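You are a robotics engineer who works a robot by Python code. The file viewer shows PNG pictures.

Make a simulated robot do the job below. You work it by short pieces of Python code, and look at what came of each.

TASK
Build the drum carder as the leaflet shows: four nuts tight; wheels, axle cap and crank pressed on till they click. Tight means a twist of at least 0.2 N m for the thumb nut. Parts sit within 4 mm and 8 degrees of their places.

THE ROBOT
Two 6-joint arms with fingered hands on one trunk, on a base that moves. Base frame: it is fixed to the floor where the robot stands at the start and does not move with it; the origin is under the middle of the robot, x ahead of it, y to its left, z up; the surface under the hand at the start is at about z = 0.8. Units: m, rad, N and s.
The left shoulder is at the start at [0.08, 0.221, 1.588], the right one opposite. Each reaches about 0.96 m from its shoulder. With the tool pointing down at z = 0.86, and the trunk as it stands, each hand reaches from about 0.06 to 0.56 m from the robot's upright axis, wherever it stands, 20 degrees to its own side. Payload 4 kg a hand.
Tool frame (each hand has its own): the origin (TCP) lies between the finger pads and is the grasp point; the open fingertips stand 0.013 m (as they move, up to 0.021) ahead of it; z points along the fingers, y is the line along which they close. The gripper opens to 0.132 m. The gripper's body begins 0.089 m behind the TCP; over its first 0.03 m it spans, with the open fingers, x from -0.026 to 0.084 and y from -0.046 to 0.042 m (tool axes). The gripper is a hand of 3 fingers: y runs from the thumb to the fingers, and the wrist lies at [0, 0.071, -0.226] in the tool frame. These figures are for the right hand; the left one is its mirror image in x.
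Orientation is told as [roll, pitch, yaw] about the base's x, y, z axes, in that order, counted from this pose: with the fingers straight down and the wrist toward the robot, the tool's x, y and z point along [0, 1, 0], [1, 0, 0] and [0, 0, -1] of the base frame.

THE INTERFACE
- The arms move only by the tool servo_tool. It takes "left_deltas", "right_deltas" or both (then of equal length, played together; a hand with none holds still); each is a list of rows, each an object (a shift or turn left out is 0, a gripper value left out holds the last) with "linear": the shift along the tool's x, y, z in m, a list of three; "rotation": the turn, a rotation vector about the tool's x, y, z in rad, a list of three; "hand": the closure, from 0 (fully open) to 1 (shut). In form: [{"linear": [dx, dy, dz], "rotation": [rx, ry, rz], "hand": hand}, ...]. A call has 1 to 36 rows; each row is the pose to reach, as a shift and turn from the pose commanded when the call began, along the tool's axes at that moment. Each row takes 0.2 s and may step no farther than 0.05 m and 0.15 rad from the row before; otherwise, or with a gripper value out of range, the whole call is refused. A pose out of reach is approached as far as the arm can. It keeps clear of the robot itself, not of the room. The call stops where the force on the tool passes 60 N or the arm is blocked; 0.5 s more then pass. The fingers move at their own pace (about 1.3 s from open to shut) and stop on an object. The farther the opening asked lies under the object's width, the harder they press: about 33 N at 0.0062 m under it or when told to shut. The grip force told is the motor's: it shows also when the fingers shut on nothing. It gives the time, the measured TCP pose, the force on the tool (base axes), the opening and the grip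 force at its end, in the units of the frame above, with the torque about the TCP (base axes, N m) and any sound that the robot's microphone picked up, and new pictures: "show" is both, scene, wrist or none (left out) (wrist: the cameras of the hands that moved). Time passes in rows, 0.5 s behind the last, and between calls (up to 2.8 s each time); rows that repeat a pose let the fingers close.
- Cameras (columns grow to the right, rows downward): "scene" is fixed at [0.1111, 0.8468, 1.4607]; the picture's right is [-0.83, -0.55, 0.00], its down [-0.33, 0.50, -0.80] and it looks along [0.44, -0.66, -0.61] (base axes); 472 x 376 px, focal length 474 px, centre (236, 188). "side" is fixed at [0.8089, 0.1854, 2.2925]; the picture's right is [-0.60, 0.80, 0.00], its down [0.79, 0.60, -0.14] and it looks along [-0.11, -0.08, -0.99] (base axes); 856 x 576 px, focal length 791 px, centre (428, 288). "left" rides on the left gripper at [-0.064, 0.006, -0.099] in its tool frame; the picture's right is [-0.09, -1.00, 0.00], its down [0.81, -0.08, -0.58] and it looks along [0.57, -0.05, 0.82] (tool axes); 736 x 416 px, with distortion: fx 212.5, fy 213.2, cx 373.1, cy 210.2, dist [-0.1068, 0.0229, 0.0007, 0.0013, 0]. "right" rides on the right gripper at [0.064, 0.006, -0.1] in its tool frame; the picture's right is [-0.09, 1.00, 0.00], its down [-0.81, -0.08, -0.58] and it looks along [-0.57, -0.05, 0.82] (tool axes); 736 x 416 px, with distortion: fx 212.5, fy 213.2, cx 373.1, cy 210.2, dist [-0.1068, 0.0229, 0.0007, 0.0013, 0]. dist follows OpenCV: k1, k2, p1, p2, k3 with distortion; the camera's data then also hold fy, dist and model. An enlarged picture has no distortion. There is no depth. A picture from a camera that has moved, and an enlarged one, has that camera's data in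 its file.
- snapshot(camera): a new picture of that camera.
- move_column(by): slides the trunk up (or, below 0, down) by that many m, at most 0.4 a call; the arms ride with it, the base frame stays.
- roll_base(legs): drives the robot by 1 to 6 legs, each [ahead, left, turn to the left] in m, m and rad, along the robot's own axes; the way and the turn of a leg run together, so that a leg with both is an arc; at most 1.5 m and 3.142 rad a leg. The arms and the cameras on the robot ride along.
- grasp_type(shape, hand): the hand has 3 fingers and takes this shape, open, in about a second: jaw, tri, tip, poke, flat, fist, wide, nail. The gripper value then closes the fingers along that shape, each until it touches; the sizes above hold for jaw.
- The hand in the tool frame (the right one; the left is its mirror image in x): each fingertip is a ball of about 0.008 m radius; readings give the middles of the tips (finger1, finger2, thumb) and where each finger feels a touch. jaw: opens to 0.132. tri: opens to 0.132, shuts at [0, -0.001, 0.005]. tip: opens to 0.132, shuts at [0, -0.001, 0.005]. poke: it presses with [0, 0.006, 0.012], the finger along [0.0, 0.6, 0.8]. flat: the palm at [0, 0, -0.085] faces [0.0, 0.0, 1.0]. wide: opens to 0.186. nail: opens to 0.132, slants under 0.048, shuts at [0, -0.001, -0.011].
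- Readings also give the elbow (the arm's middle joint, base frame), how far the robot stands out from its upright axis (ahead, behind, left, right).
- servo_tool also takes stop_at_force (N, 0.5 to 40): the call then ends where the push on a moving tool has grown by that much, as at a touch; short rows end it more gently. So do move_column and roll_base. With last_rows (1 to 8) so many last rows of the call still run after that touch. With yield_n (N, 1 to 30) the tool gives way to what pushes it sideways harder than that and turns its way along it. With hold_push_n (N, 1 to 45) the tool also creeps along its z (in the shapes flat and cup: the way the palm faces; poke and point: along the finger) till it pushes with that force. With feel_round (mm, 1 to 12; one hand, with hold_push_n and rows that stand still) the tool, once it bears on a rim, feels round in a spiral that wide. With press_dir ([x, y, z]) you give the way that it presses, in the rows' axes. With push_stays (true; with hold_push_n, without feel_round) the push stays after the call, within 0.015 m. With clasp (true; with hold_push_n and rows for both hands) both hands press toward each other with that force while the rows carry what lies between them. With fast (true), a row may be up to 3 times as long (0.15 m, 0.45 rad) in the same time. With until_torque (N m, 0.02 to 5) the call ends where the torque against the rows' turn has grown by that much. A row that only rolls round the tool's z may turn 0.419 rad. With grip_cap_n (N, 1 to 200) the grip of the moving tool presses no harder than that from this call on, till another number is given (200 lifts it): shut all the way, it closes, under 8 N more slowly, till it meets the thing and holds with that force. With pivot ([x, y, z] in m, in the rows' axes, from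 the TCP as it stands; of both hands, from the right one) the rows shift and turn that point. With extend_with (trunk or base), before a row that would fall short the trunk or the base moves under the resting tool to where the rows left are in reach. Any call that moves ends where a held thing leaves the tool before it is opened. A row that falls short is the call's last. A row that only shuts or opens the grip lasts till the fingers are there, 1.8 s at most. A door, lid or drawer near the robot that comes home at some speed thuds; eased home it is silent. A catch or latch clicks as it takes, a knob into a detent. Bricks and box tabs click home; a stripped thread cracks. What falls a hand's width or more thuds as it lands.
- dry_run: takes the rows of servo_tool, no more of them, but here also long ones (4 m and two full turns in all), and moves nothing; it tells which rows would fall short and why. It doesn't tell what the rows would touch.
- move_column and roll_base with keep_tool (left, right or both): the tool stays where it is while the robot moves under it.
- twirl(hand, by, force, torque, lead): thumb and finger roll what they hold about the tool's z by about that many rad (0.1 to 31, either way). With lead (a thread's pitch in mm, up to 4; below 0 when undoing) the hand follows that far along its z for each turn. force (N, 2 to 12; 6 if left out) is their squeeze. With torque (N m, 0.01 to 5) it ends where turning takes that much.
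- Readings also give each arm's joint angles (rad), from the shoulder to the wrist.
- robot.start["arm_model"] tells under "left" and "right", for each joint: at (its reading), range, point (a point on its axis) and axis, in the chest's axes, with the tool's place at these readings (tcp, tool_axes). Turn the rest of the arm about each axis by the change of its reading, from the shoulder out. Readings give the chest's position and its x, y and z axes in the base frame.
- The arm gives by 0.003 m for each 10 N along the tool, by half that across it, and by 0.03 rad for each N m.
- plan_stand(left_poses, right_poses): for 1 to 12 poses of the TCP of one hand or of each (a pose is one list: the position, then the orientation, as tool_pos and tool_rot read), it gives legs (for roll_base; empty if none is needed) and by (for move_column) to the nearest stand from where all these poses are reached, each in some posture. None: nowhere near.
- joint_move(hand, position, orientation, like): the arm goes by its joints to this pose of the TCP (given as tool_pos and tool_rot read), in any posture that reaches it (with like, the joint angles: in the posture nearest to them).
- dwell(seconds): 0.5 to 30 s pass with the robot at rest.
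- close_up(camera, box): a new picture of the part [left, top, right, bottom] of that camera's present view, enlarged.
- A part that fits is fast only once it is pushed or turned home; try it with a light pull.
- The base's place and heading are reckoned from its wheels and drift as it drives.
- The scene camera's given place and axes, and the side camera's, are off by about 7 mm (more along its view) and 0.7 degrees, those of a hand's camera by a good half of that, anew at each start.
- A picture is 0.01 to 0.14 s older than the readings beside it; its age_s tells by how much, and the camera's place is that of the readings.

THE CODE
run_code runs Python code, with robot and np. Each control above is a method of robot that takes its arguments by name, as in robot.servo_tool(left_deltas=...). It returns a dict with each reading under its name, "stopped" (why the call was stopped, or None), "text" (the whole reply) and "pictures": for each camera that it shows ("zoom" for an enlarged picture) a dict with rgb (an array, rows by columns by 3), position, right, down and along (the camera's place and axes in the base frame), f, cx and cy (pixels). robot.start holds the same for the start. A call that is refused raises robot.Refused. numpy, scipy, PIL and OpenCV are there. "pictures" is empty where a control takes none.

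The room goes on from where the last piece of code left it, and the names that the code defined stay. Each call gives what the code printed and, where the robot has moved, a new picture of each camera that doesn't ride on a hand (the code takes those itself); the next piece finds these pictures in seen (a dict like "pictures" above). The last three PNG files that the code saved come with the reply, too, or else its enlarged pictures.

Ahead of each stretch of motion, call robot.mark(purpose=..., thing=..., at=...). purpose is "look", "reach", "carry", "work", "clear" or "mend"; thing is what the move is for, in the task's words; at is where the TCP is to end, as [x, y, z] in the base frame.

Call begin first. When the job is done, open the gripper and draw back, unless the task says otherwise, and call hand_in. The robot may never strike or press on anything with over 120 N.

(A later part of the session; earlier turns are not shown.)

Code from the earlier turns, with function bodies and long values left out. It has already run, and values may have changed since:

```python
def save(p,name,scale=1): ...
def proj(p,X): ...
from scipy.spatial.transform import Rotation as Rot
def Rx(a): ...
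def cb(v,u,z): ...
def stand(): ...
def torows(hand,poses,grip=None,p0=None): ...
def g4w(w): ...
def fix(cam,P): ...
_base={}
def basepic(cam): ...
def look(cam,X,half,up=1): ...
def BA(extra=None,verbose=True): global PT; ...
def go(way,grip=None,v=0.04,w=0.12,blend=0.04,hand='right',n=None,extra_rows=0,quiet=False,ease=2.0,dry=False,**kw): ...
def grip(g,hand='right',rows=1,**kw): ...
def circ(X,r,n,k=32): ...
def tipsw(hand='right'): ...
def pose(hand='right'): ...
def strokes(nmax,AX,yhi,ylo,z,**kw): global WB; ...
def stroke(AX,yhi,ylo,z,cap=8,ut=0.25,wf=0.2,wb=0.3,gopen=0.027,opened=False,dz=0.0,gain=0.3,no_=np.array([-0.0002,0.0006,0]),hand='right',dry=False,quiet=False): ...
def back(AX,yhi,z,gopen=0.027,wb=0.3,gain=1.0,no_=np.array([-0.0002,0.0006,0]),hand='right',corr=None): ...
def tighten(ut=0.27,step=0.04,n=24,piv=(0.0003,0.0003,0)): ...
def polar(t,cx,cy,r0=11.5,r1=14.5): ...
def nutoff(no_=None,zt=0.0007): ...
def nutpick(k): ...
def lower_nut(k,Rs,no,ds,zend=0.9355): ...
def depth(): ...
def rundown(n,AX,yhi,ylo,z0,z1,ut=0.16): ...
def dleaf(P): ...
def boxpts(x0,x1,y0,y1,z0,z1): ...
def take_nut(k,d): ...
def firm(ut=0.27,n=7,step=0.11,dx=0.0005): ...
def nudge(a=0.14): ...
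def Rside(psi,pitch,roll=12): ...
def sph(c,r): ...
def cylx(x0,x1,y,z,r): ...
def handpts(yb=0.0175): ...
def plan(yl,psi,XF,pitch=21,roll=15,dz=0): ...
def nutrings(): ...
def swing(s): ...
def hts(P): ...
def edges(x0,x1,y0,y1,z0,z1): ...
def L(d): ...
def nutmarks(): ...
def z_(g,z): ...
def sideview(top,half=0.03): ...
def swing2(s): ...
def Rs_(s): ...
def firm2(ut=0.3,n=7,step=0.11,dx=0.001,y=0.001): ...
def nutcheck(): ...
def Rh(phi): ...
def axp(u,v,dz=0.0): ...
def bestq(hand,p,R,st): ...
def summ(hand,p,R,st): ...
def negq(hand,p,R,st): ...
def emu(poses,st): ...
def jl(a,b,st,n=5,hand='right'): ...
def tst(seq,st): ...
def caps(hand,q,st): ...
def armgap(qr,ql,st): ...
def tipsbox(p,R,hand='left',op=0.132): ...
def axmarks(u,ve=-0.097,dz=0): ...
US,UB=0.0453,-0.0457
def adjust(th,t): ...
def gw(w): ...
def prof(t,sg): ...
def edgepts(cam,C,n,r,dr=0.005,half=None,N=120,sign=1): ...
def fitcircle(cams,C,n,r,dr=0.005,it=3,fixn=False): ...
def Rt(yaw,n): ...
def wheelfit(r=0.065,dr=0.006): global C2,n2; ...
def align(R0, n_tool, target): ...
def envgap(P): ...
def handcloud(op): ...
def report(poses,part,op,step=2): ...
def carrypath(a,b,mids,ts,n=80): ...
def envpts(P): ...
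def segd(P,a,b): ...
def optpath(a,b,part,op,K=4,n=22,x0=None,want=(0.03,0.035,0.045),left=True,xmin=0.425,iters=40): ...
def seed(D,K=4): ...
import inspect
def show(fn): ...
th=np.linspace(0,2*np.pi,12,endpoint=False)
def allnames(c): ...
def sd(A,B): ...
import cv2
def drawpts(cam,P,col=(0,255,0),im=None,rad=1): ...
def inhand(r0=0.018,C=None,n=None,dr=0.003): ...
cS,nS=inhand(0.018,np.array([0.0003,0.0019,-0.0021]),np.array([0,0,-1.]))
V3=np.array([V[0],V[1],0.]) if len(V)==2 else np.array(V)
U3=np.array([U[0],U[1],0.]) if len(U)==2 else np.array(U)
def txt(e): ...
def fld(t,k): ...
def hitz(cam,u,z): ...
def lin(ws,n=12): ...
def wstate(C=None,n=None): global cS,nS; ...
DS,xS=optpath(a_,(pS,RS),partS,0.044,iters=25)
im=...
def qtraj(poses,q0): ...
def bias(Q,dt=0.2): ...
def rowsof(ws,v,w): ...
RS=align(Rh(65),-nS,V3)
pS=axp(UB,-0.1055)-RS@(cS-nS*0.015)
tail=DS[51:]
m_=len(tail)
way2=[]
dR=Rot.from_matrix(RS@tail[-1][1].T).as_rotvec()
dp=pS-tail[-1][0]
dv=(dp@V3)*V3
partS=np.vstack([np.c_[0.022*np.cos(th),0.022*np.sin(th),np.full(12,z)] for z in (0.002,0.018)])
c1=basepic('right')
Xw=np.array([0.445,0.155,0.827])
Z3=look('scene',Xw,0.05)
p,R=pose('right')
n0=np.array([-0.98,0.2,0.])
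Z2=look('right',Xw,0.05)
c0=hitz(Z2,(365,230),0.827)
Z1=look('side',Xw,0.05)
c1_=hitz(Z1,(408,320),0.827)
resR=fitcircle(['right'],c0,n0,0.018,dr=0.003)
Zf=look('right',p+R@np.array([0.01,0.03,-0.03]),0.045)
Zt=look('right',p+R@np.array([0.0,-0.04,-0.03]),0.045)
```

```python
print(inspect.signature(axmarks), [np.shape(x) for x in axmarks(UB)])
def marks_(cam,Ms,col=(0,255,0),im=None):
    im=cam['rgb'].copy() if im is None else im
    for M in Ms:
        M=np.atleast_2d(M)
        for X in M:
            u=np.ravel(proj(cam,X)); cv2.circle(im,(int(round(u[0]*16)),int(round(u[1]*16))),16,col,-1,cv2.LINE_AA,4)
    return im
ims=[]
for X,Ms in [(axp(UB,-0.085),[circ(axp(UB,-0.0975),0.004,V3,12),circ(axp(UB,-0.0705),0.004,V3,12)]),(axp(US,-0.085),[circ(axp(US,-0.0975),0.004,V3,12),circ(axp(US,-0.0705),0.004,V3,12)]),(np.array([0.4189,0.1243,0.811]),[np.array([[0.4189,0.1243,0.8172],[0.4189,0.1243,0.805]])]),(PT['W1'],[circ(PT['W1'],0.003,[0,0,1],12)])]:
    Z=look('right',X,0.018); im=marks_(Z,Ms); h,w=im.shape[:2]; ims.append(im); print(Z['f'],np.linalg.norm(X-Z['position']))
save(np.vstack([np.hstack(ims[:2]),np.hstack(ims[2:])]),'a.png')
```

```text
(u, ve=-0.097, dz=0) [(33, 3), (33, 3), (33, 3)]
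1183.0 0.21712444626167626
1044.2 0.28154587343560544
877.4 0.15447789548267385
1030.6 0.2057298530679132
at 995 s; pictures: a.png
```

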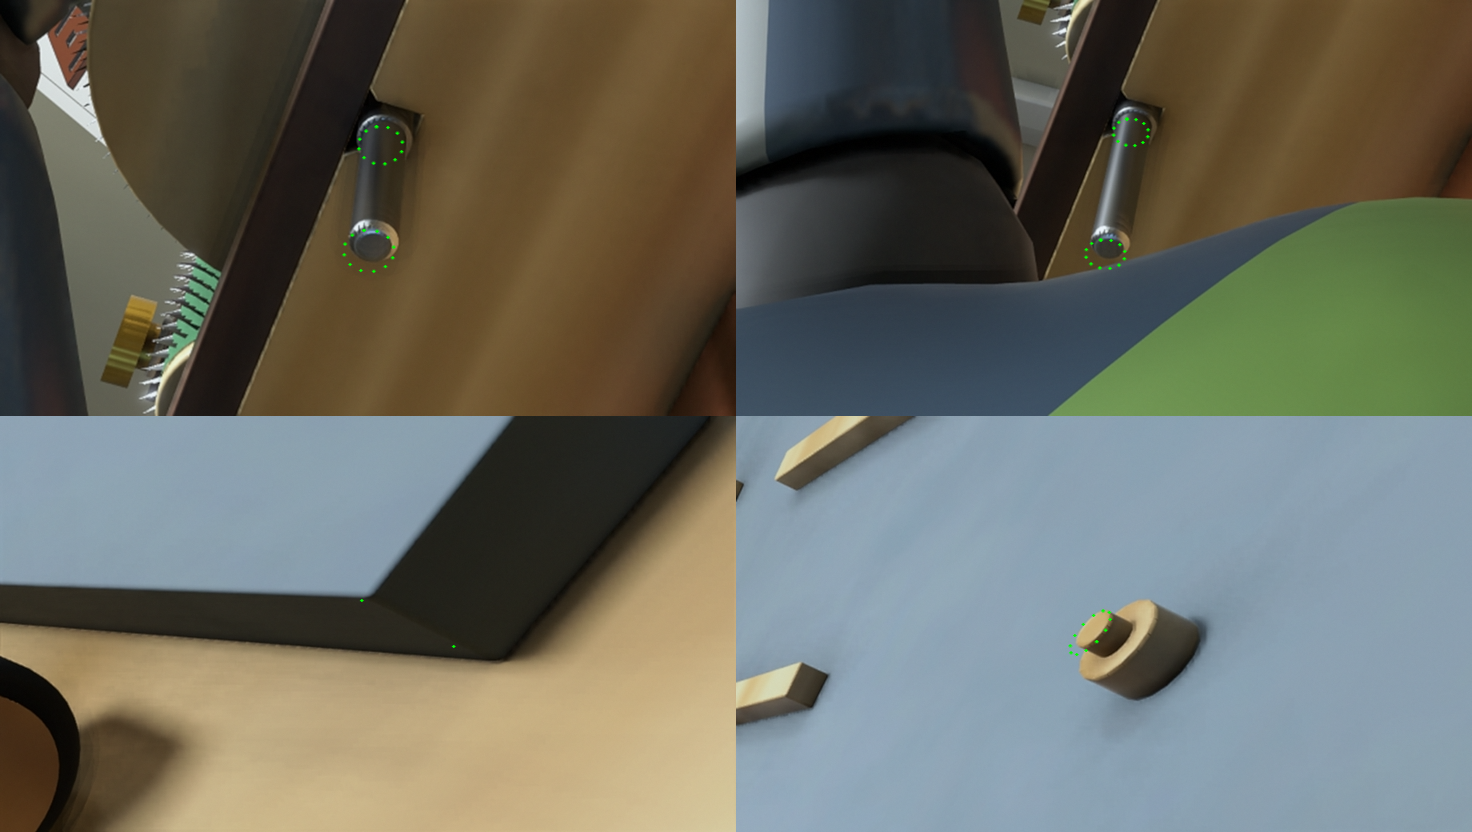

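```python
def Rlev(yaw,phi,pitch=0):
    R0=Rh(phi); y0=np.arctan2(V3[1],V3[0])
    Ry=Rot.from_rotvec(U3*np.radians(pitch)).as_matrix()
    return Rot.from_rotvec([0,0,np.radians(yaw)-y0]).as_matrix()@Ry@R0
print(np.round(Rlev(-11,-12.5,5),3))
cF,nF=resR; cM=cF-nF*0.0075; print('mid',cM)
def dry1(pp,RR):
    p,R=pose('right')
    rows=torows([(pp,RR)],None,'right') if False else None
    d=R.T@(pp-p); rv_=Rot.from_matrix(R.T@RR).as_rotvec()
    t=robot.dry_run(right_deltas=[{'linear':d.tolist(),'rotation':rv_.tolist()}])['text']
    return [l for l in t.split('\n') if 'reach' in l or 'short' in l]
for yaw,phi,pit,pp in [(-11,-12.5,0,np.array([0.445,0.158,0.831])),(-16,-12.5,3,np.array([0.445,0.158,0.831])),(4,-5,3,np.array([0.45,0.29,0.8222])),(-5,-5,3,np.array([0.45,0.26,0.8222])),(4.1,-5,0,axp(UB,-0.11)),(4.1,-5,0,axp(UB,-0.08))]:
    RR=Rlev(yaw,phi,pit); q=negq('right',pp,RR,stand())
    print(yaw,phi,pit,pp,None if q is None else (np.round(q[0],2),round(float(q[1]),2)),dry1(pp,RR))
```

```text
[[ 0.125 -0.168  0.978]
 [ 0.196 -0.962 -0.19 ]
 [ 0.973  0.216 -0.087]]
mid [0.44944844 0.15715408 0.82200876]
-11 -12.5 0 [0.445 0.158 0.831] (array([-1.3 , -0.21,  0.  ,  1.34, -1.62, -1.14, -2.89]), 0.11) ['every row is in reach']
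-16 -12.5 3 [0.445 0.158 0.831] (array([-1.3 , -0.18,  0.  ,  1.35, -1.53, -1.2 , -2.92]), 0.08) ['every row is in reach']
4 -5 3 [0.45   0.29   0.8222] (array([-1.22, -0.02,  0.  ,  1.13, -1.86, -0.85, -2.64]), 0.36) ['every row is in reach']
-5 -5 3 [0.45   0.26   0.8222] (array([-1.25, -0.  ,  0.  ,  1.11, -1.75, -1.02, -2.69]), 0.31) ['every row is in reach']
4.1 -5 0 [0.46557475 0.30202214 0.8993    ] (array([-1.17, -0.08,  0.  ,  1.4 , -1.74, -0.78, -2.92]), 0.08) ['every row is in reach']
4.1 -5 0 [0.49549712 0.30417892 0.8993    ] (array([-1.09, -0.06,  0.  ,  1.39, -1.78, -0.69, -2.9 ]), 0.11) ['every row is in reach']
at 995 s; pictures: scene, side
```

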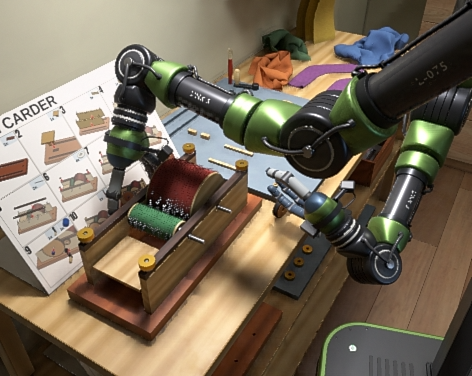

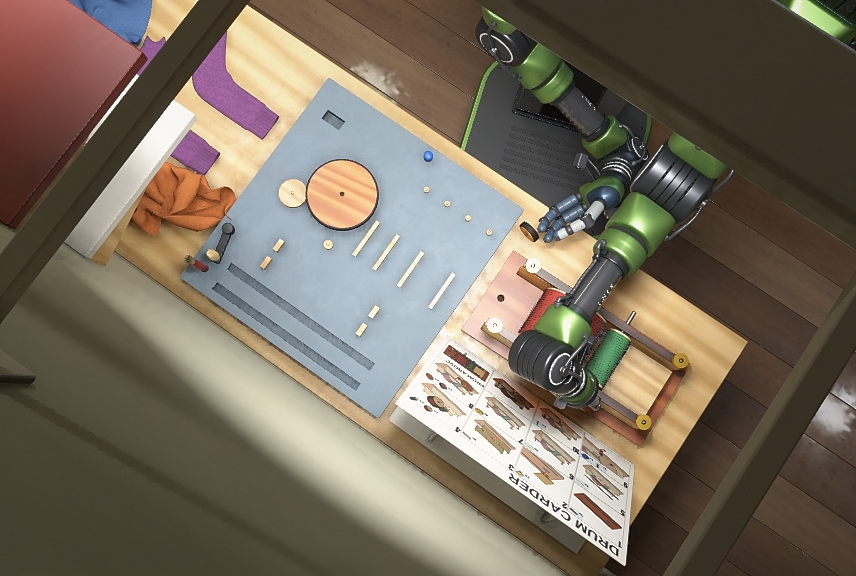

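```python
R1=Rlev(-11,-12.5,1)
ctool=np.array([-0.0089,-0.0015,0.0035])   # wheel's mid-centre in tool for thumb+lower-finger pinch
p1=cM-R1@ctool; print(p1)
pre=p1+np.array([0,0,0.03])
p,R=pose('right')
mid=(np.array([0.446,0.172,0.90]),Rlev(-11,22,-1))
report(lin([(p,R),mid,(pre,R1),(p1,R1)],8),np.zeros((3,3)),0.052,step=2)
go([mid,(pre,R1)],v=0.02,w=0.13,dry=True)
```

```text
[0.44625581 0.15824517 0.83108217]
margin 0.0
0 [0.449 0.194 0.917] [ 0.97 -0.23  0.09] part (0.112, 0.059) 0.171 hand (0.044, 0.04) arm 0.191 (0.065, 'fing', 'fore') [-2.3 -1.8 -1.7]
2 [0.448 0.188 0.913] [ 0.97 -0.22  0.07] part (0.108, 0.06) 0.177 hand (0.043, 0.039) arm 0.198 (0.072, 'fing', 'fore') [-2.2 -1.7 -1.9]
4 [0.447 0.183 0.908] [ 0.98 -0.21  0.06] part (0.103, 0.061) 0.183 hand (0.044, 0.038) arm 0.204 (0.083, 'fing', 'fore') [-2.2 -1.5 -2. ]
6 [0.447 0.177 0.904] [ 0.98 -0.2   0.04] part (0.099, 0.062) 0.189 hand (0.035, 0.038) arm 0.21 (0.095, 'fing', 'fore') [-2.1 -1.4 -2.2]
8 [0.446 0.172 0.9  ] [ 0.98 -0.19  0.02] part (0.095, 0.063) 0.196 hand (0.039, 0.038) arm 0.215 (0.098, 'cam', 'elbow') [-2.  -1.3 -2.4]
10 [0.446 0.169 0.89 ] [ 0.98 -0.19  0.01] part (0.085, 0.064) 0.205 hand (0.038, 0.038) arm 0.217 (0.099, 'cam', 'elbow') [-1.9 -1.2 -2.5]
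12 [0.446 0.165 0.881] [ 0.98 -0.19  0.  ] part (0.076, 0.065) 0.215 hand (0.03, 0.039) arm 0.218 (0.101, 'cam', 'elbow') [-1.8 -1.2 -2.7]
14 [0.446 0.162 0.871] [ 0.98 -0.19 -0.01] part (0.066, 0.066) 0.224 hand (0.019, 0.039) arm 0.219 (0.104, 'cam', 'elbow') [-1.7 -1.2 -2.8]
16 [0.446 0.158 0.861] [ 0.98 -0.19 -0.02] part (0.056, 0.062) 0.233 hand (0.02, 0.032) arm 0.219 (0.11, 'cam', 'elbow') [-1.6 -1.1 -3. ]
18 [0.446 0.158 0.854] [ 0.98 -0.19 -0.02] part (0.049, 0.057) 0.237 hand (0.013, 0.028) arm 0.217 (0.117, 'cam', 'elbow') [-1.6 -1.1 -3. ]
20 [0.446 0.158 0.846] [ 0.98 -0.19 -0.02] part (0.041, 0.054) 0.239 hand (0.005, 0.026) arm 0.216 (0.123, 'cam', 'elbow') [-1.6 -1.1 -2.9]
22 [0.446 0.158 0.839] [ 0.98 -0.19 -0.02] part (0.034, 0.052) 0.242 hand (-0.002, 0.026) arm 0.215 (0.13, 'cam', 'elbow') [-1.6 -1.1 -2.9]
24 [0.446 0.158 0.831] [ 0.98 -0.19 -0.02] part (0.026, 0.05) 0.244 hand (-0.01, 0.025) arm 0.214 (0.136, 'cam', 'elbow') [-1.6 -1.1 -2.9]
24 [0.446 0.158 0.831] [ 0.98 -0.19 -0.02] part (0.026, 0.05) 0.244 hand (-0.01, 0.025) arm 0.214 (0.136, 'cam', 'elbow') [-1.6 -1.1 -2.9]
  IK: lim margin 0.00, maxstep 0.13, end q [-1.3  -0.26  0.    1.49 -1.56 -1.13 -3.  ] min|q6| 1.13
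13 rows: every row is in reach
at 995 s; pictures: scene, side
```

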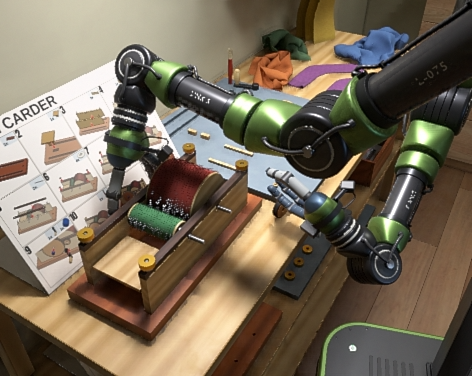

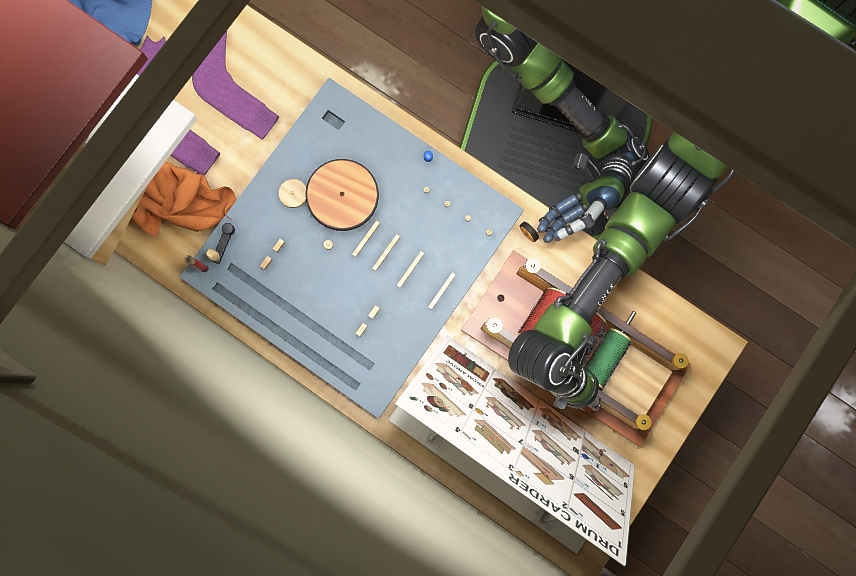

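```python
robot.mark(purpose='mend',thing='small wheel',at=[float(x) for x in p1])
pre=p1+np.array([0,0,0.024])
g1=g4w(0.052)
r=go([mid,(pre,Rlev(-11,-7,1))],grip=g1,v=0.02,w=0.13,grip_cap_n=4)
p,R=pose('right')
resR=fitcircle(['right'],cF,nF,0.018,dr=0.004)
print('face in tool',np.round(R.T@(resR[0]-p),4),np.round(R.T@resR[1],3))
save(look('right',cF,0.06),'a.png',1.5); save(look('scene',cF,0.06),'b.png',1.3)
```

```text
IK: lim margin 0.15, maxstep 0.12, end q [-1.3  -0.25  0.    1.44 -1.64 -1.15 -2.86] min|q6| 1.15
t 998.0 stopped None | pos [0.4486 0.1582 0.856 ] rpy [  89.31   -7.04 -100.88] F [-0.5, -0.1, -0.2] T [0.03, 0.03, 0.0] w 0.0514 gf 0.0 q [-1.299, -0.239, 0.0, 1.44, -1.646, -1.141, -2.862]
   > right joints allow a turn about the tool's z of: [1.396, 0.0]
['right'] C [0.4442 0.159  0.822 ] n [-0.9807  0.1943  0.0206] pts 120 med res 0.026
face in tool [-0.0338 -0.0042 -0.0042] [ 0.009 -0.003 -1.   ]
at 998 s; pictures: scene, side, a.png, b.png
```

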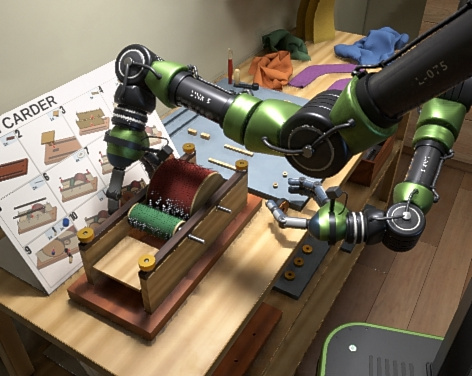

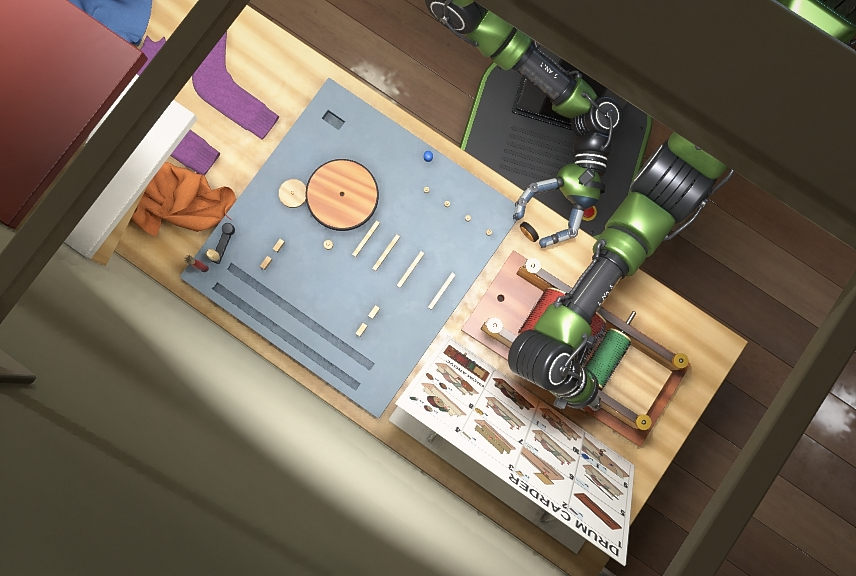

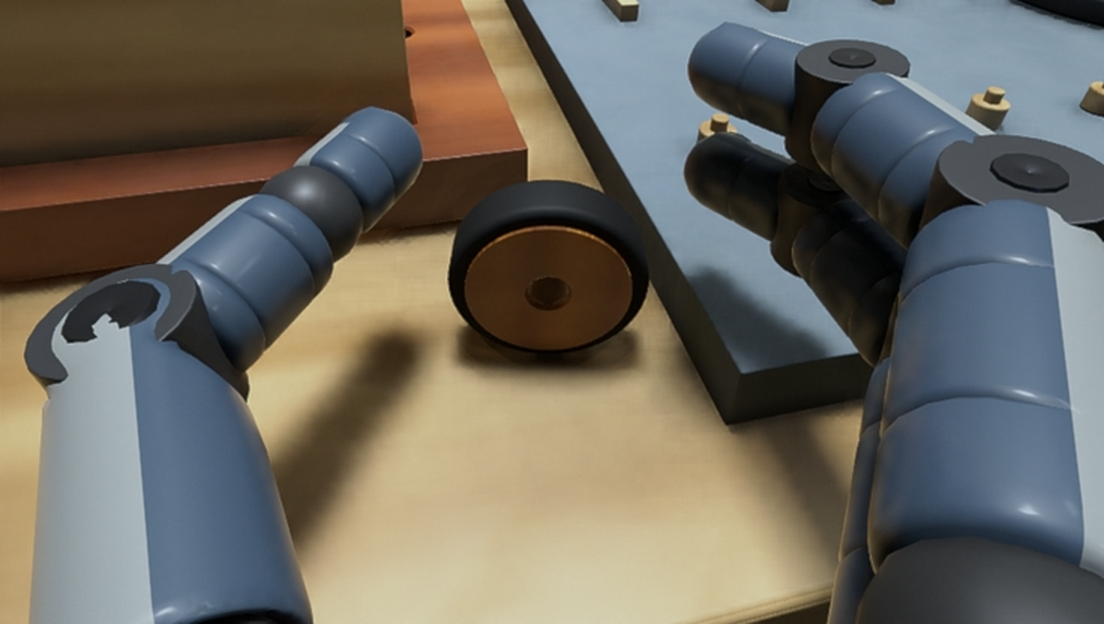

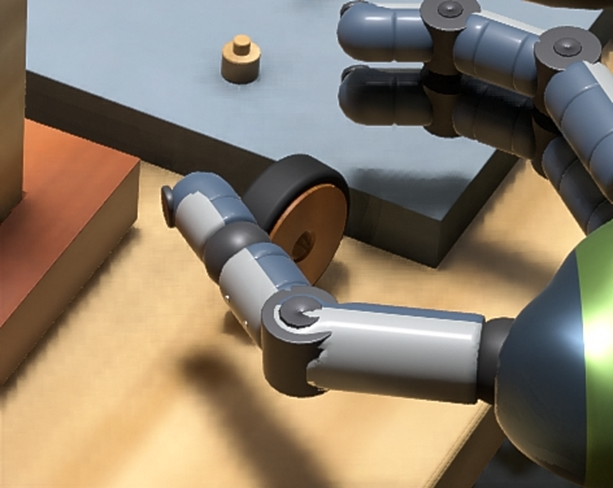

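```python
cF,nF=resR; cM=cF-nF*0.0075
R1=Rlev(-11,-13,1)
p1=cM-R1@ctool+np.array([0,0,0.0005])
r=go([(p1,R1)],v=0.008,n=5,grip=g4w(0.050))
p,R=pose('right')
resR=fitcircle(['right'],cF,nF,0.018,dr=0.004)
cS=R.T@(resR[0]-p); nS=R.T@resR[1]
print('face in tool',np.round(cS,4),np.round(nS,3)); print(np.round(np.array(tipsw())-resR[0],4))
save(look('right',cF,0.05),'a.png',1.5); save(look('scene',cF,0.05),'b.png',1.3)
```

```text
t 999.7 stopped None | pos [0.4466 0.1593 0.8313] rpy [  89.08  -12.98 -100.88] F [0.6, -0.6, 0.6] T [0.0, 0.02, -0.02] w 0.05 gf 0.1 q [-1.297, -0.211, 0.0, 1.363, -1.593, -1.127, -2.916]
   > right joints allow a turn about the tool's z of: [1.396, 0.0]
['right'] C [0.4426 0.1594 0.8215] n [-0.9804  0.196   0.018 ] pts 120 med res 0.024
face in tool [-0.0098 -0.0015 -0.0038] [ 0.003 -0.003 -1.   ]
[[ 0.0029 -0.0311  0.0285]
 [ 0.0025 -0.035   0.0059]
 [ 0.0144  0.0319  0.0014]]
at 1000 s; pictures: scene, side, a.png, b.png
```

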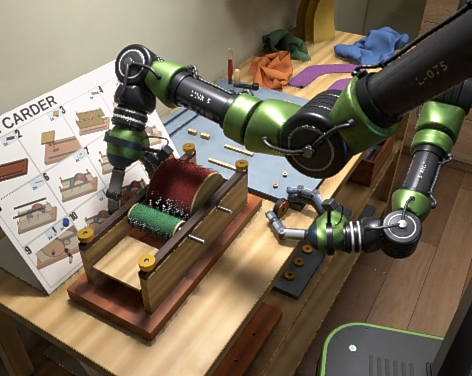

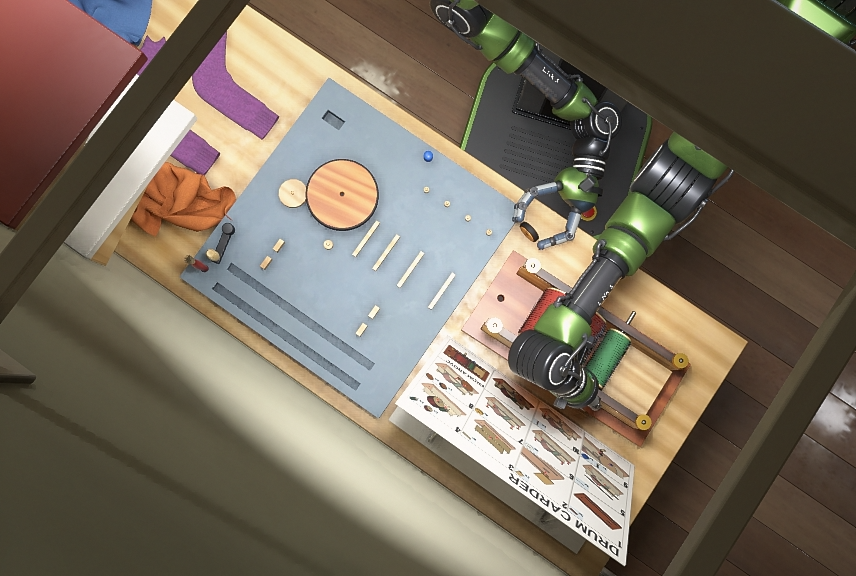

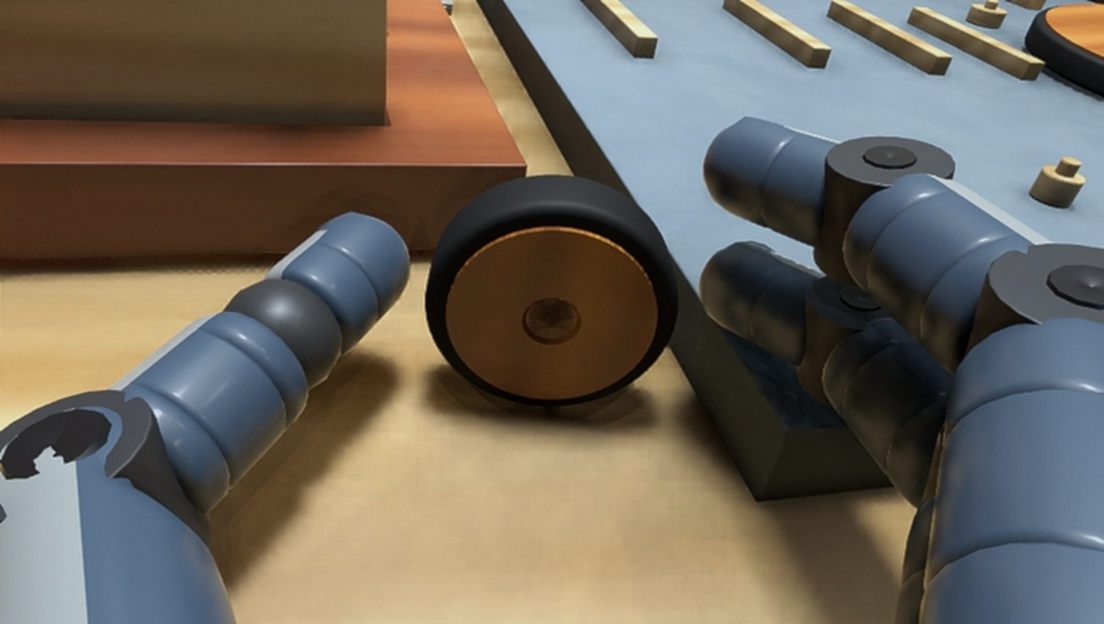

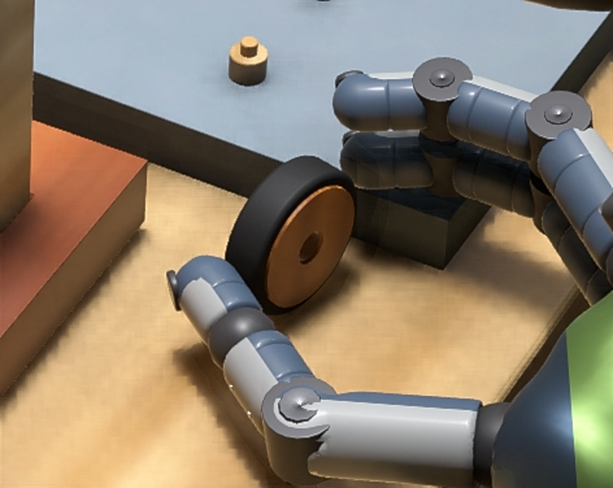

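```python
p,R=pose('right')
gA=g4w(0.050); gB=g4w(0.032)
r=go([(p+np.array([0,0,-0.0017]),R)],n=2,grip=gA)
r=grip(gB,grip_cap_n=4)
wstate()
save(look('right',cF,0.05),'a.png',1.5)
```

```text
t 1000.3 stopped None | pos [0.448  0.1597 0.8295] rpy [  89.1   -12.96 -100.77] F [-0.6, -0.3, 0.3] T [-0.01, -0.04, -0.03] w 0.05 gf 0.1 q [-1.299, -0.208, 0.0, 1.354, -1.597, -1.129, -2.911]
   > right joints allow a turn about the tool's z of: [1.396, 0.0]
t 1001.2 stopped None | pos [0.4481 0.1593 0.829 ] rpy [  89.08  -12.97 -100.77] F [-0.2, 0.0, 0.1] T [0.01, 0.0, -0.04] w 0.0379 gf 2.9 q [-1.297, -0.208, 0.0, 1.353, -1.597, -1.129, -2.909]
   > right_touch: [-, [-0.0114, 0.0248, 0.0056], [-0.0024, -0.0205, 0.0041]]
   > right joints allow a turn about the tool's z of: [1.396, 0.0]
   tips [[0.0123, 0.025, 0.0052], [-0.0112, 0.0275, 0.0044], [0.0005, -0.0265, 0.0037]]
['right'] C [0.4436 0.1581 0.821 ] n [-0.9826  0.1856  0.0046] pts 120 med res 0.029
  wheel in tool mm [-8.36  0.15 -4.04] n [-0.012  0.002 -1.   ] gf 2.9 tips [[12.3, 25.0, 5.2], [-11.2, 27.5, 4.4], [0.5, -26.5, 3.7]]
at 1001 s; pictures: scene, side, a.png
```

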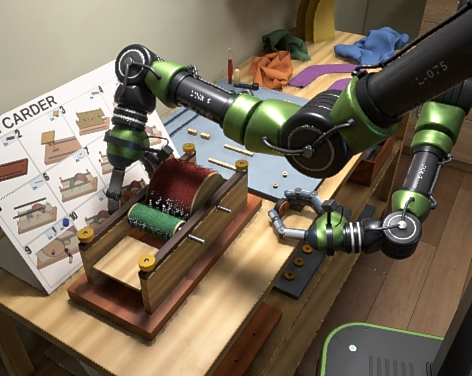

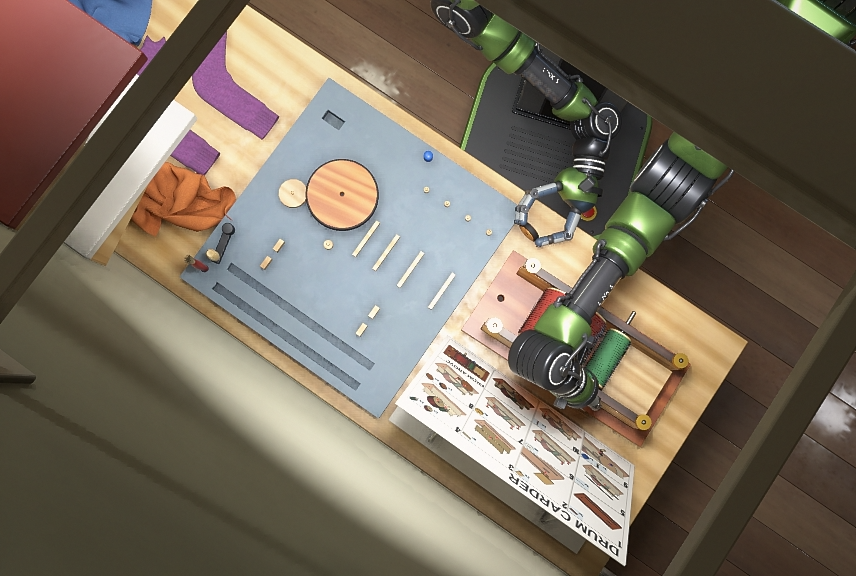

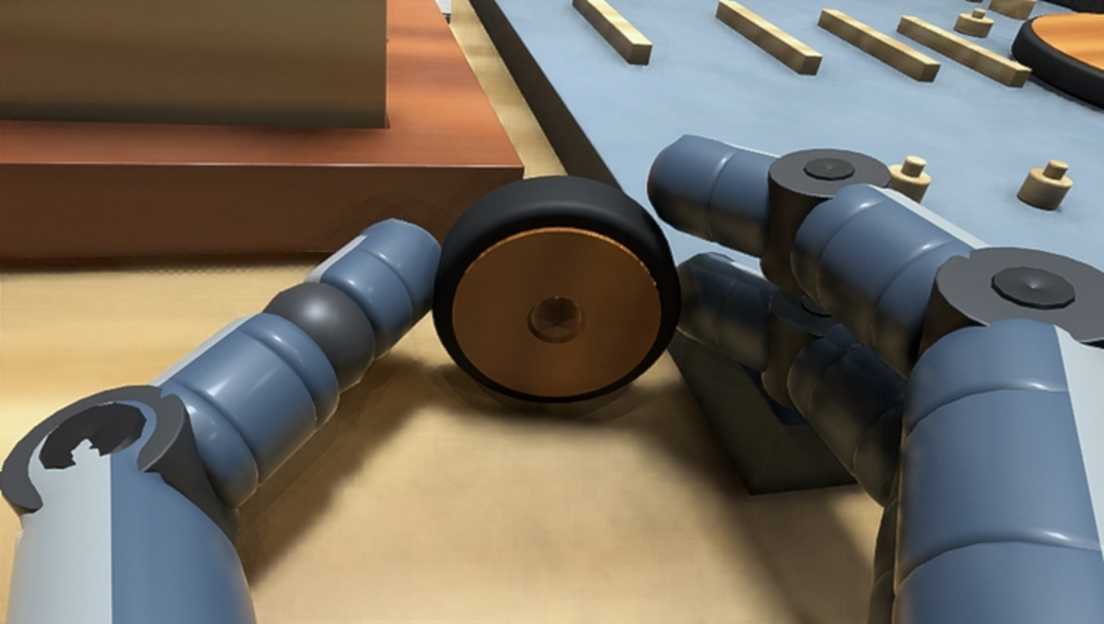

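```python
p,R=pose('right')
R2=Rlev(2,-11,2)
cmid=cS-nS*0.0075
tgtC=np.array([0.453,0.288,(p+R@cmid)[2]+0.002])
p2=tgtC-R2@cmid
robot.mark(purpose='carry',thing='small wheel',at=[float(x) for x in p2])
r=go([(p+np.array([0,0.006,0.0025]),R),(p2+np.array([0,0,0.0005]),R2)],v=0.016,w=0.05,blend=0.005)
wstate()
p,R=pose('right'); print(np.round(p+R@cS,4))
save(look('right',p+R@cS,0.05),'a.png',1.5)
```

```text
IK: lim margin 0.09, maxstep 0.03, end q [-1.23 -0.02  0.    1.17 -1.73 -0.86 -2.85] min|q6| 0.86
t 1004.4 stopped stopped in row 11 (right hand): the held thing left the tool; the commanded pose is now the measured one | pos [0.4485 0.2921 0.8318] rpy [ 87.78 -10.84 -87.38] F [-0.7, 0.5, -0.4] T [0.0, -0.01, 0.05] w 0.0308 gf 3.1 q [-1.237, -0.01, 0.0, 1.176, -1.73, -0.862, -2.854]
   > right joints allow a turn about the tool's z of: [1.222, 0.0]
   > stopped in row 11 (right hand): the held thing left the tool; the commanded pose is now the measured one
Traceback (most recent call last):
  File "code298", line 5, in wstate
    cS,nS=inhand(0.018,cS if C is None else C,nS if n is None else n,dr=0.004)
          ~~~~~~^^^^^^^^^^^^^^^^^^^^^^^^^^^^^^^^^^^^^^^^^^^^^^^^^^^^^^^^^^^^^^
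  File "code284", line 7, in inhand
    res=fitcircle(['right'],p+R@C,R@n,r0,dr=dr)
  File "code262", line 21, in fitcircle
    s=least_squares(res,np.zeros(5),loss='soft_l1',f_scale=0.15,x_scale=[1e-3]*3+[0.01]*2)
  File "code262", line 20, in res
    c=C+x[:3]; m=n+(0 if fixn else x[3]*e1+x[4]*e2); m=m/np.linalg.norm(m); t=((c-O)@m)/(D@m); return np.append((np.linalg.norm(O+t[:,None]*D-c,axis=1)-r)*1e3,x[3:]*0.1)
                                                                                ~^~
ValueError: operands could not be broadcast together with shapes (3,) (0,)
at 1005 s; pictures: scene, side, 2079_zoom.png, 2080_zoom.png
```

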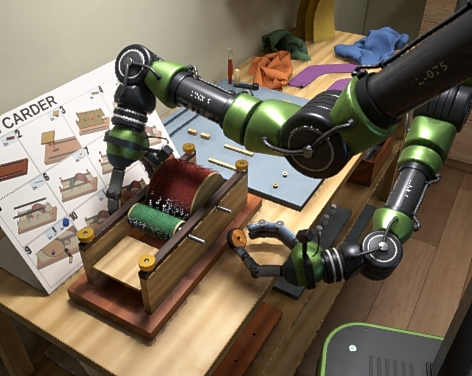

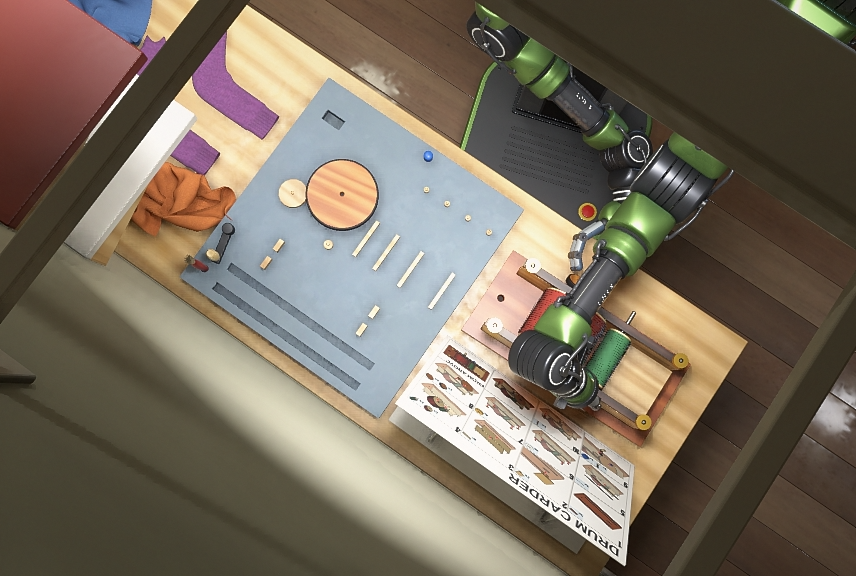

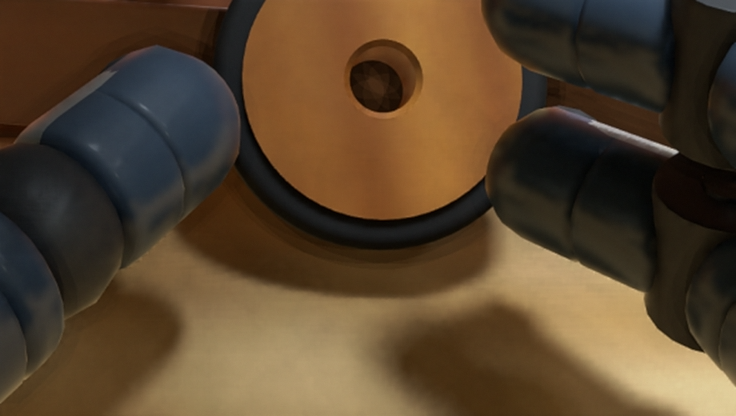

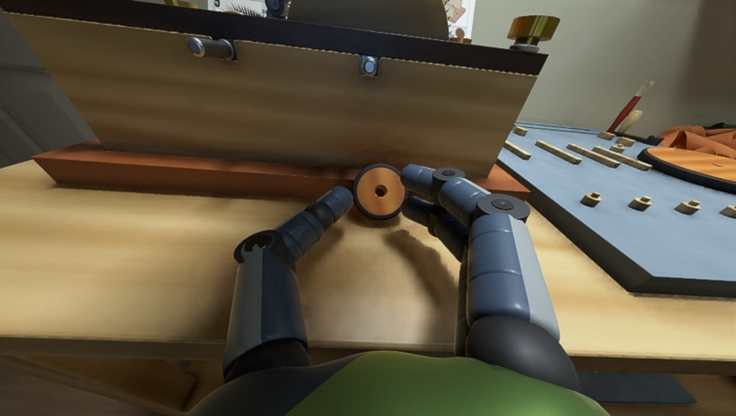

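```python
p,R=pose('right')
B=fix('right',robot.close_up(camera='right',box=[330,150,430,230])['pictures']['zoom'])
save(B,'a.png',1.5)
g=B['rgb'].astype(int); m=((g[...,0]-g[...,2])>75).astype(np.uint8)
nl,lab,stt,cen=cv2.connectedComponentsWithStats(m); k=1+np.argmax(stt[1:,4]); print(stt[k],cen[k])
c0=hitz(B,cen[k],0.826); print(c0)
n0=np.array(B['position'])-c0; n0/=np.linalg.norm(n0)
res=fitcircle(['right'],c0,n0,0.018,dr=0.005)
res=fitcircle(['right'],res[0],res[1],0.018,dr=0.003)
cF,nF=res
print('tilt',np.degrees(np.arcsin(nF[2])),'yaw',np.degrees(np.arctan2(-nF[1],-nF[0])),'v,u',(cF-cb(0,0,0))@V3,(cF-cb(0,0,0))@U3)
save(look('scene',cF,0.05),'b.png',1.3)
ims=[]
for X,Ms in [(axp(UB,-0.085),[circ(axp(UB,-0.0975),0.003,V3,12),circ(axp(UB,-0.0705),0.004,V3,12)]),(axp(US,-0.085),[circ(axp(US,-0.0975),0.003,V3,12),circ(axp(US,-0.0705),0.004,V3,12)])]:
    Z=look('right',X,0.015); ims.append(marks_(Z,Ms))
save(np.hstack(ims),'c.png')
```

```text
[  240    68   267   269 52762] [371.95428528 202.37951556]
[0.46790213 0.28913004 0.826     ]
['right'] C [0.4703 0.2891 0.824 ] n [-0.9091  0.1607  0.3844] pts 120 med res 0.017
['right'] C [0.4703 0.2891 0.824 ] n [-0.909   0.1609  0.3845] pts 120 med res 0.017
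tilt 22.614028649675497 yaw -10.035327469934344 v,u -0.1062584916620023 -0.058896088421538886
at 1005 s; pictures: a.png, b.png, c.png
```

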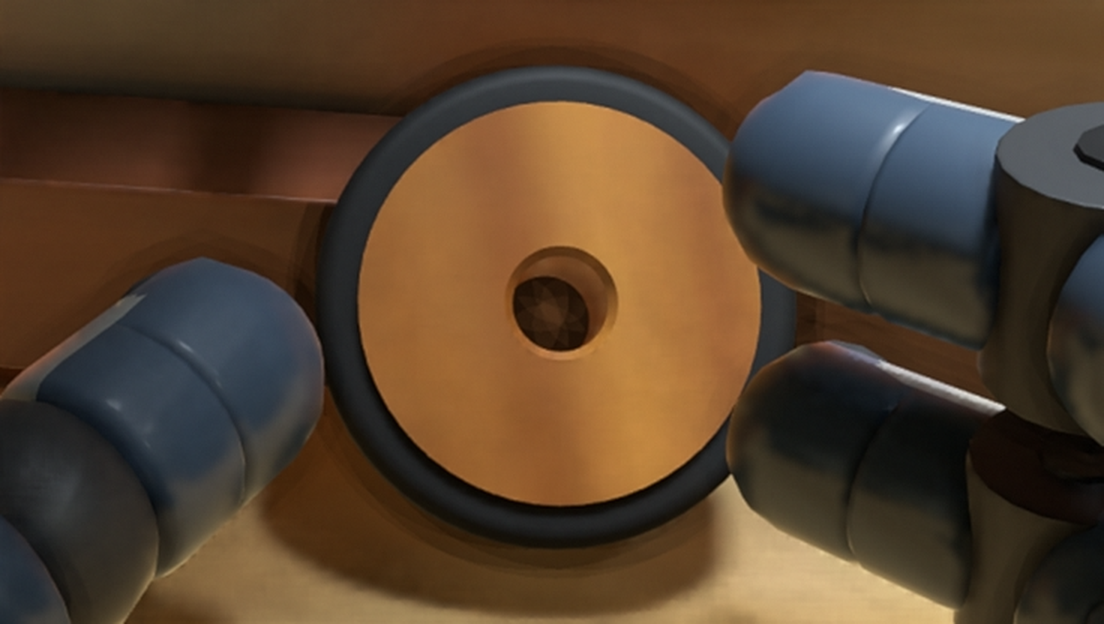

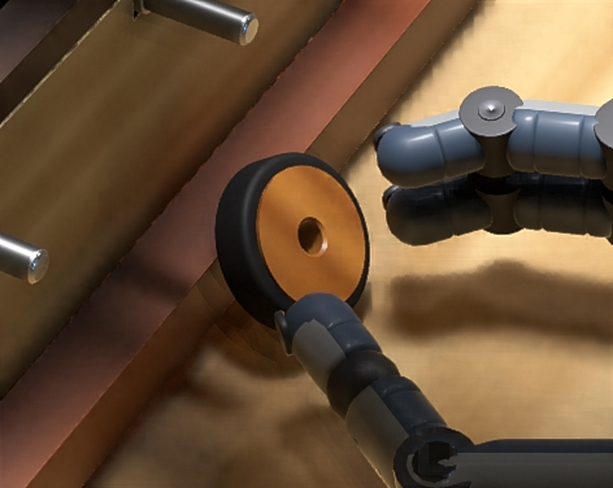

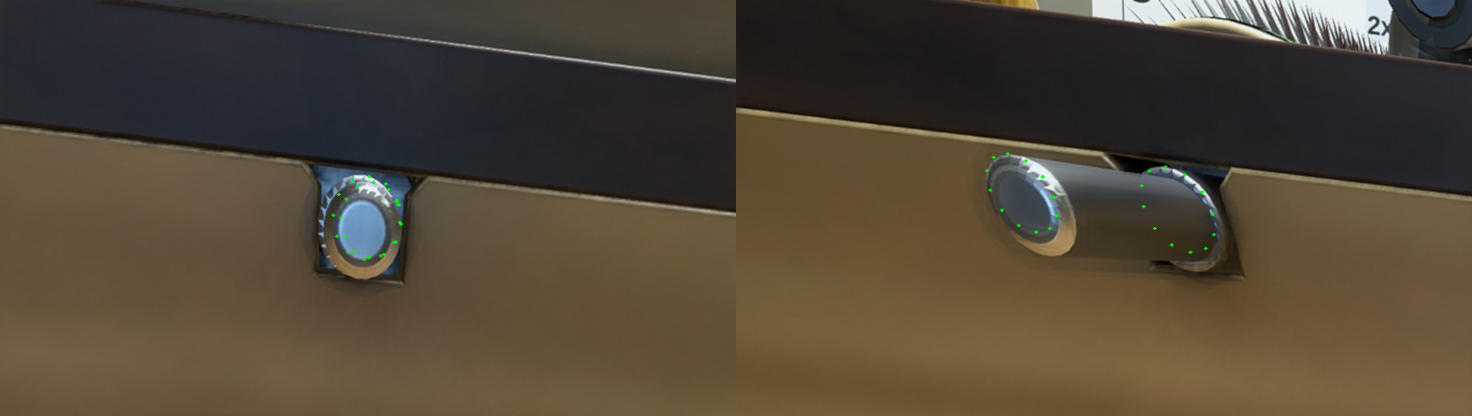

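```python
def tipmodel(w):
    # spheres (x,y,z,r) for finger tips, hinges and nails in the tool frame
    yb=w/2+0.0083; S=[]
    for x in (0.012,-0.012):
        b=np.array([x,yb,0.005]); h1=b+[0,0.021,-0.006]; h2=np.array([x,0.058+0.3*(w-0.03),-0.031]); h3=np.array([x,0.036,-0.09])
        for s in np.linspace(0,1,3): S.append((*(b+(h1-b)*s),0.008 if s<1 else 0.0095))
        for s in (0.5,1): S.append((*(h1+(h2-h1)*s),0.009 if s<1 else 0.0115))
        for s in (0.33,0.66,1): S.append((*(h2+(h3-h2)*s),0.0105))
        for a_ in np.linspace(0,2*np.pi,8,endpoint=False): S.append((x+0.005*np.cos(a_),yb+0.003+0.005*np.sin(a_),0.014,0.001))
    b=np.array([0,-yb,0.004]); k=np.array([0,-0.056-0.3*(w-0.03),-0.038]); k3=np.array([0,-0.034,-0.095])
    for s in np.linspace(0,1,4): S.append((*(b+(k-b)*s),0.008+0.004*s**2))
    for s in (0.33,0.66,1): S.append((*(k+(k3-k)*s),0.011))
    for a_ in np.linspace(0,2*np.pi,8,endpoint=False): S.append((0.005*np.cos(a_),-yb-0.003+0.005*np.sin(a_),0.0135,0.001))
    return np.array(S)
O0=cb(0,0,0)
def boxd(P,lo,hi):
    d=np.maximum(np.maximum(lo-P,P-hi),0); inside=np.minimum(np.max(np.maximum(lo-P,P-hi),axis=1),0)
    return np.linalg.norm(d,axis=1)+inside
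def tipgap(pp,RR,w):
    S=tipmodel(w); P=pp+S[:,:3]@RR.T; Q=np.c_[(P-O0)@V3,(P-O0)@U3,P[:,2]]
    tb=boxd(np.c_[P[:,0]+0.047*P[:,1],P[:,1],P[:,2]],np.array([0.392,-1,0.7]),np.array([1,1,0.8003]))-S[:,3]
    bs=boxd(Q,np.array([-0.09,-0.195,0.7]),np.array([0.09,0.195,0.8246]))-S[:,3]
    wl=boxd(Q,np.array([-0.0688,-0.166,0.7]),np.array([-0.055,0.166,0.9167]))-S[:,3]
    return {k:(round(float(v.min())*1e3,1),int(v.argmin())) for k,v in (('table',tb),('base',bs),('wall',wl))}
tilt=np.degrees(np.arcsin(nF[2])); yw=np.degrees(np.arctan2(-nF[1],-nF[0]))
for pit,yaw_,phi,xo,dz in [(tilt,yw,6,-0.0102,0.004),(tilt,yw,8,-0.0102,0.005),(tilt,yw,10,-0.0102,0.005),(12,-5,10,-0.0102,0.005),(tilt,yw,8,-0.011,0.005),(15,yw,9,-0.0105,0.005)]:
    RR=Rlev(yaw_,phi,pit); pp=cF-nF*0.0075-RR@np.array([xo,0,dz])
    print(pit,yaw_,phi,xo,np.round(pp,4),tipgap(pp,RR,0.046),tipgap(pp,RR,0.036), None if negq('right',pp,RR,stand()) is None else round(float(negq('right',pp,RR,stand())[1]),2))
```

```text
22.614028649675497 -10.035327469934344 6 -0.0102 [0.4771 0.2868 0.832 ] {'table': (6.4, 28), 'base': (-0.1, 43), 'wall': (5.8, 46)} {'table': (6.9, 28), 'base': (-0.6, 43), 'wall': (7.2, 46)} 0.31
22.614028649675497 -10.035327469934344 8 -0.0102 [0.4761 0.2867 0.8323] {'table': (5.2, 18), 'base': (1.4, 43), 'wall': (6.4, 46)} {'table': (5.9, 18), 'base': (0.7, 43), 'wall': (7.9, 46)} 0.36
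22.614028649675497 -10.035327469934344 10 -0.0102 [0.476  0.2863 0.8323] {'table': (3.6, 18), 'base': (2.5, 43), 'wall': (6.1, 46)} {'table': (4.4, 18), 'base': (1.6, 43), 'wall': (7.6, 46)} 0.41
12 -5 10 -0.0102 [0.4741 0.2864 0.832 ] {'table': (1.9, 18), 'base': (4.2, 32), 'wall': (11.9, 46)} {'table': (2.8, 18), 'base': (3.6, 32), 'wall': (12.8, 46)} 0.55
22.614028649675497 -10.035327469934344 8 -0.011 [0.4764 0.2865 0.8331] {'table': (6.0, 18), 'base': (2.1, 43), 'wall': (6.1, 46)} {'table': (6.6, 18), 'base': (1.5, 43), 'wall': (7.6, 46)} 0.36
15 -10.035327469934344 9 -0.0105 [0.4747 0.2867 0.8324] {'table': (3.5, 18), 'base': (3.5, 32), 'wall': (8.2, 46)} {'table': (4.3, 18), 'base': (2.8, 32), 'wall': (9.6, 46)} 0.48
at 1005 s; pictures: none, as the robot has not moved
```

```python
RQ=Rlev(-9.5,10,21.5); cM=cF-nF*0.0075
pQ=cM-RQ@np.array([-0.0105,0,0.0048])
p,R=pose('right')
m1=(pQ-RQ[:,2]*0.022+np.array([0,0,0.002]),Rlev(-7,6,18))
for pp,RR in lin([(p,R),m1,(pQ,RQ)],4): print(np.round(pp,4),tipgap(pp,RR,0.048))
robot.mark(purpose='mend',thing='small wheel',at=[float(x) for x in pQ])
gA=g4w(0.048)
r=go([m1,(pQ-RQ[:,2]*0.003,RQ)],grip=gA,v=0.008,w=0.09,blend=0.006)
p,R=pose('right')
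res=fitcircle(['right'],cF,nF,0.018,dr=0.004); cS=R.T@(res[0]-p); nS=R.T@res[1]
print('face in tool',np.round(cS,4),np.round(nS,3),tipgap(p,R,0.048))
save(look('right',cF,0.05),'a.png',1.5); save(look('scene',cF,0.05),'b.png',1.3)
```

```text
[0.4485 0.2921 0.8318] {'table': (9.4, 35), 'base': (22.2, 45), 'wall': (43.3, 46)}
[0.4504 0.2915 0.8345] {'table': (17.4, 16), 'base': (19.2, 45), 'wall': (39.7, 46)}
[0.4522 0.2909 0.8372] {'table': (17.4, 16), 'base': (16.8, 44), 'wall': (36.0, 46)}
[0.4541 0.2902 0.8399] {'table': (16.9, 18), 'base': (15.8, 43), 'wall': (32.2, 46)}
[0.4559 0.2896 0.8425] {'table': (16.4, 18), 'base': (16.0, 43), 'wall': (28.5, 46)}
[0.461  0.2888 0.84  ] {'table': (13.1, 18), 'base': (11.0, 43), 'wall': (22.9, 46)}
[0.466  0.2879 0.8375] {'table': (9.9, 18), 'base': (7.3, 43), 'wall': (17.3, 46)}
[0.4711 0.2871 0.835 ] {'table': (6.6, 18), 'base': (5.2, 43), 'wall': (11.7, 46)}
[0.4761 0.2862 0.8325] {'table': (3.4, 18), 'base': (3.0, 43), 'wall': (6.1, 46)}
  IK: lim margin 0.16, maxstep 0.04, end q [-1.17  0.03  0.    1.28 -1.53 -0.97 -2.58] min|q6| 0.87
t 1007.8 stopped None | pos [0.4747 0.2849 0.8331] rpy [  68.34    9.14 -103.09] F [0.3, -0.2, -1.0] T [0.01, -0.04, 0.01] w 0.0491 gf 0.1 q [-1.171, 0.031, 0.0, 1.29, -1.525, -0.967, -2.59]
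   > right joints allow a turn about the tool's z of: [1.571, -0.175]
['right'] C [0.4714 0.2874 0.8251] n [-0.7689 -0.0539  0.6371] pts 120 med res 0.012
face in tool [-0.009  -0.0005 -0.0005] [ 0.346  0.123 -0.93 ] {'table': (4.2, 18), 'base': (3.6, 43), 'wall': (7.7, 46)}
at 1008 s; pictures: scene, side, a.png, b.png
```

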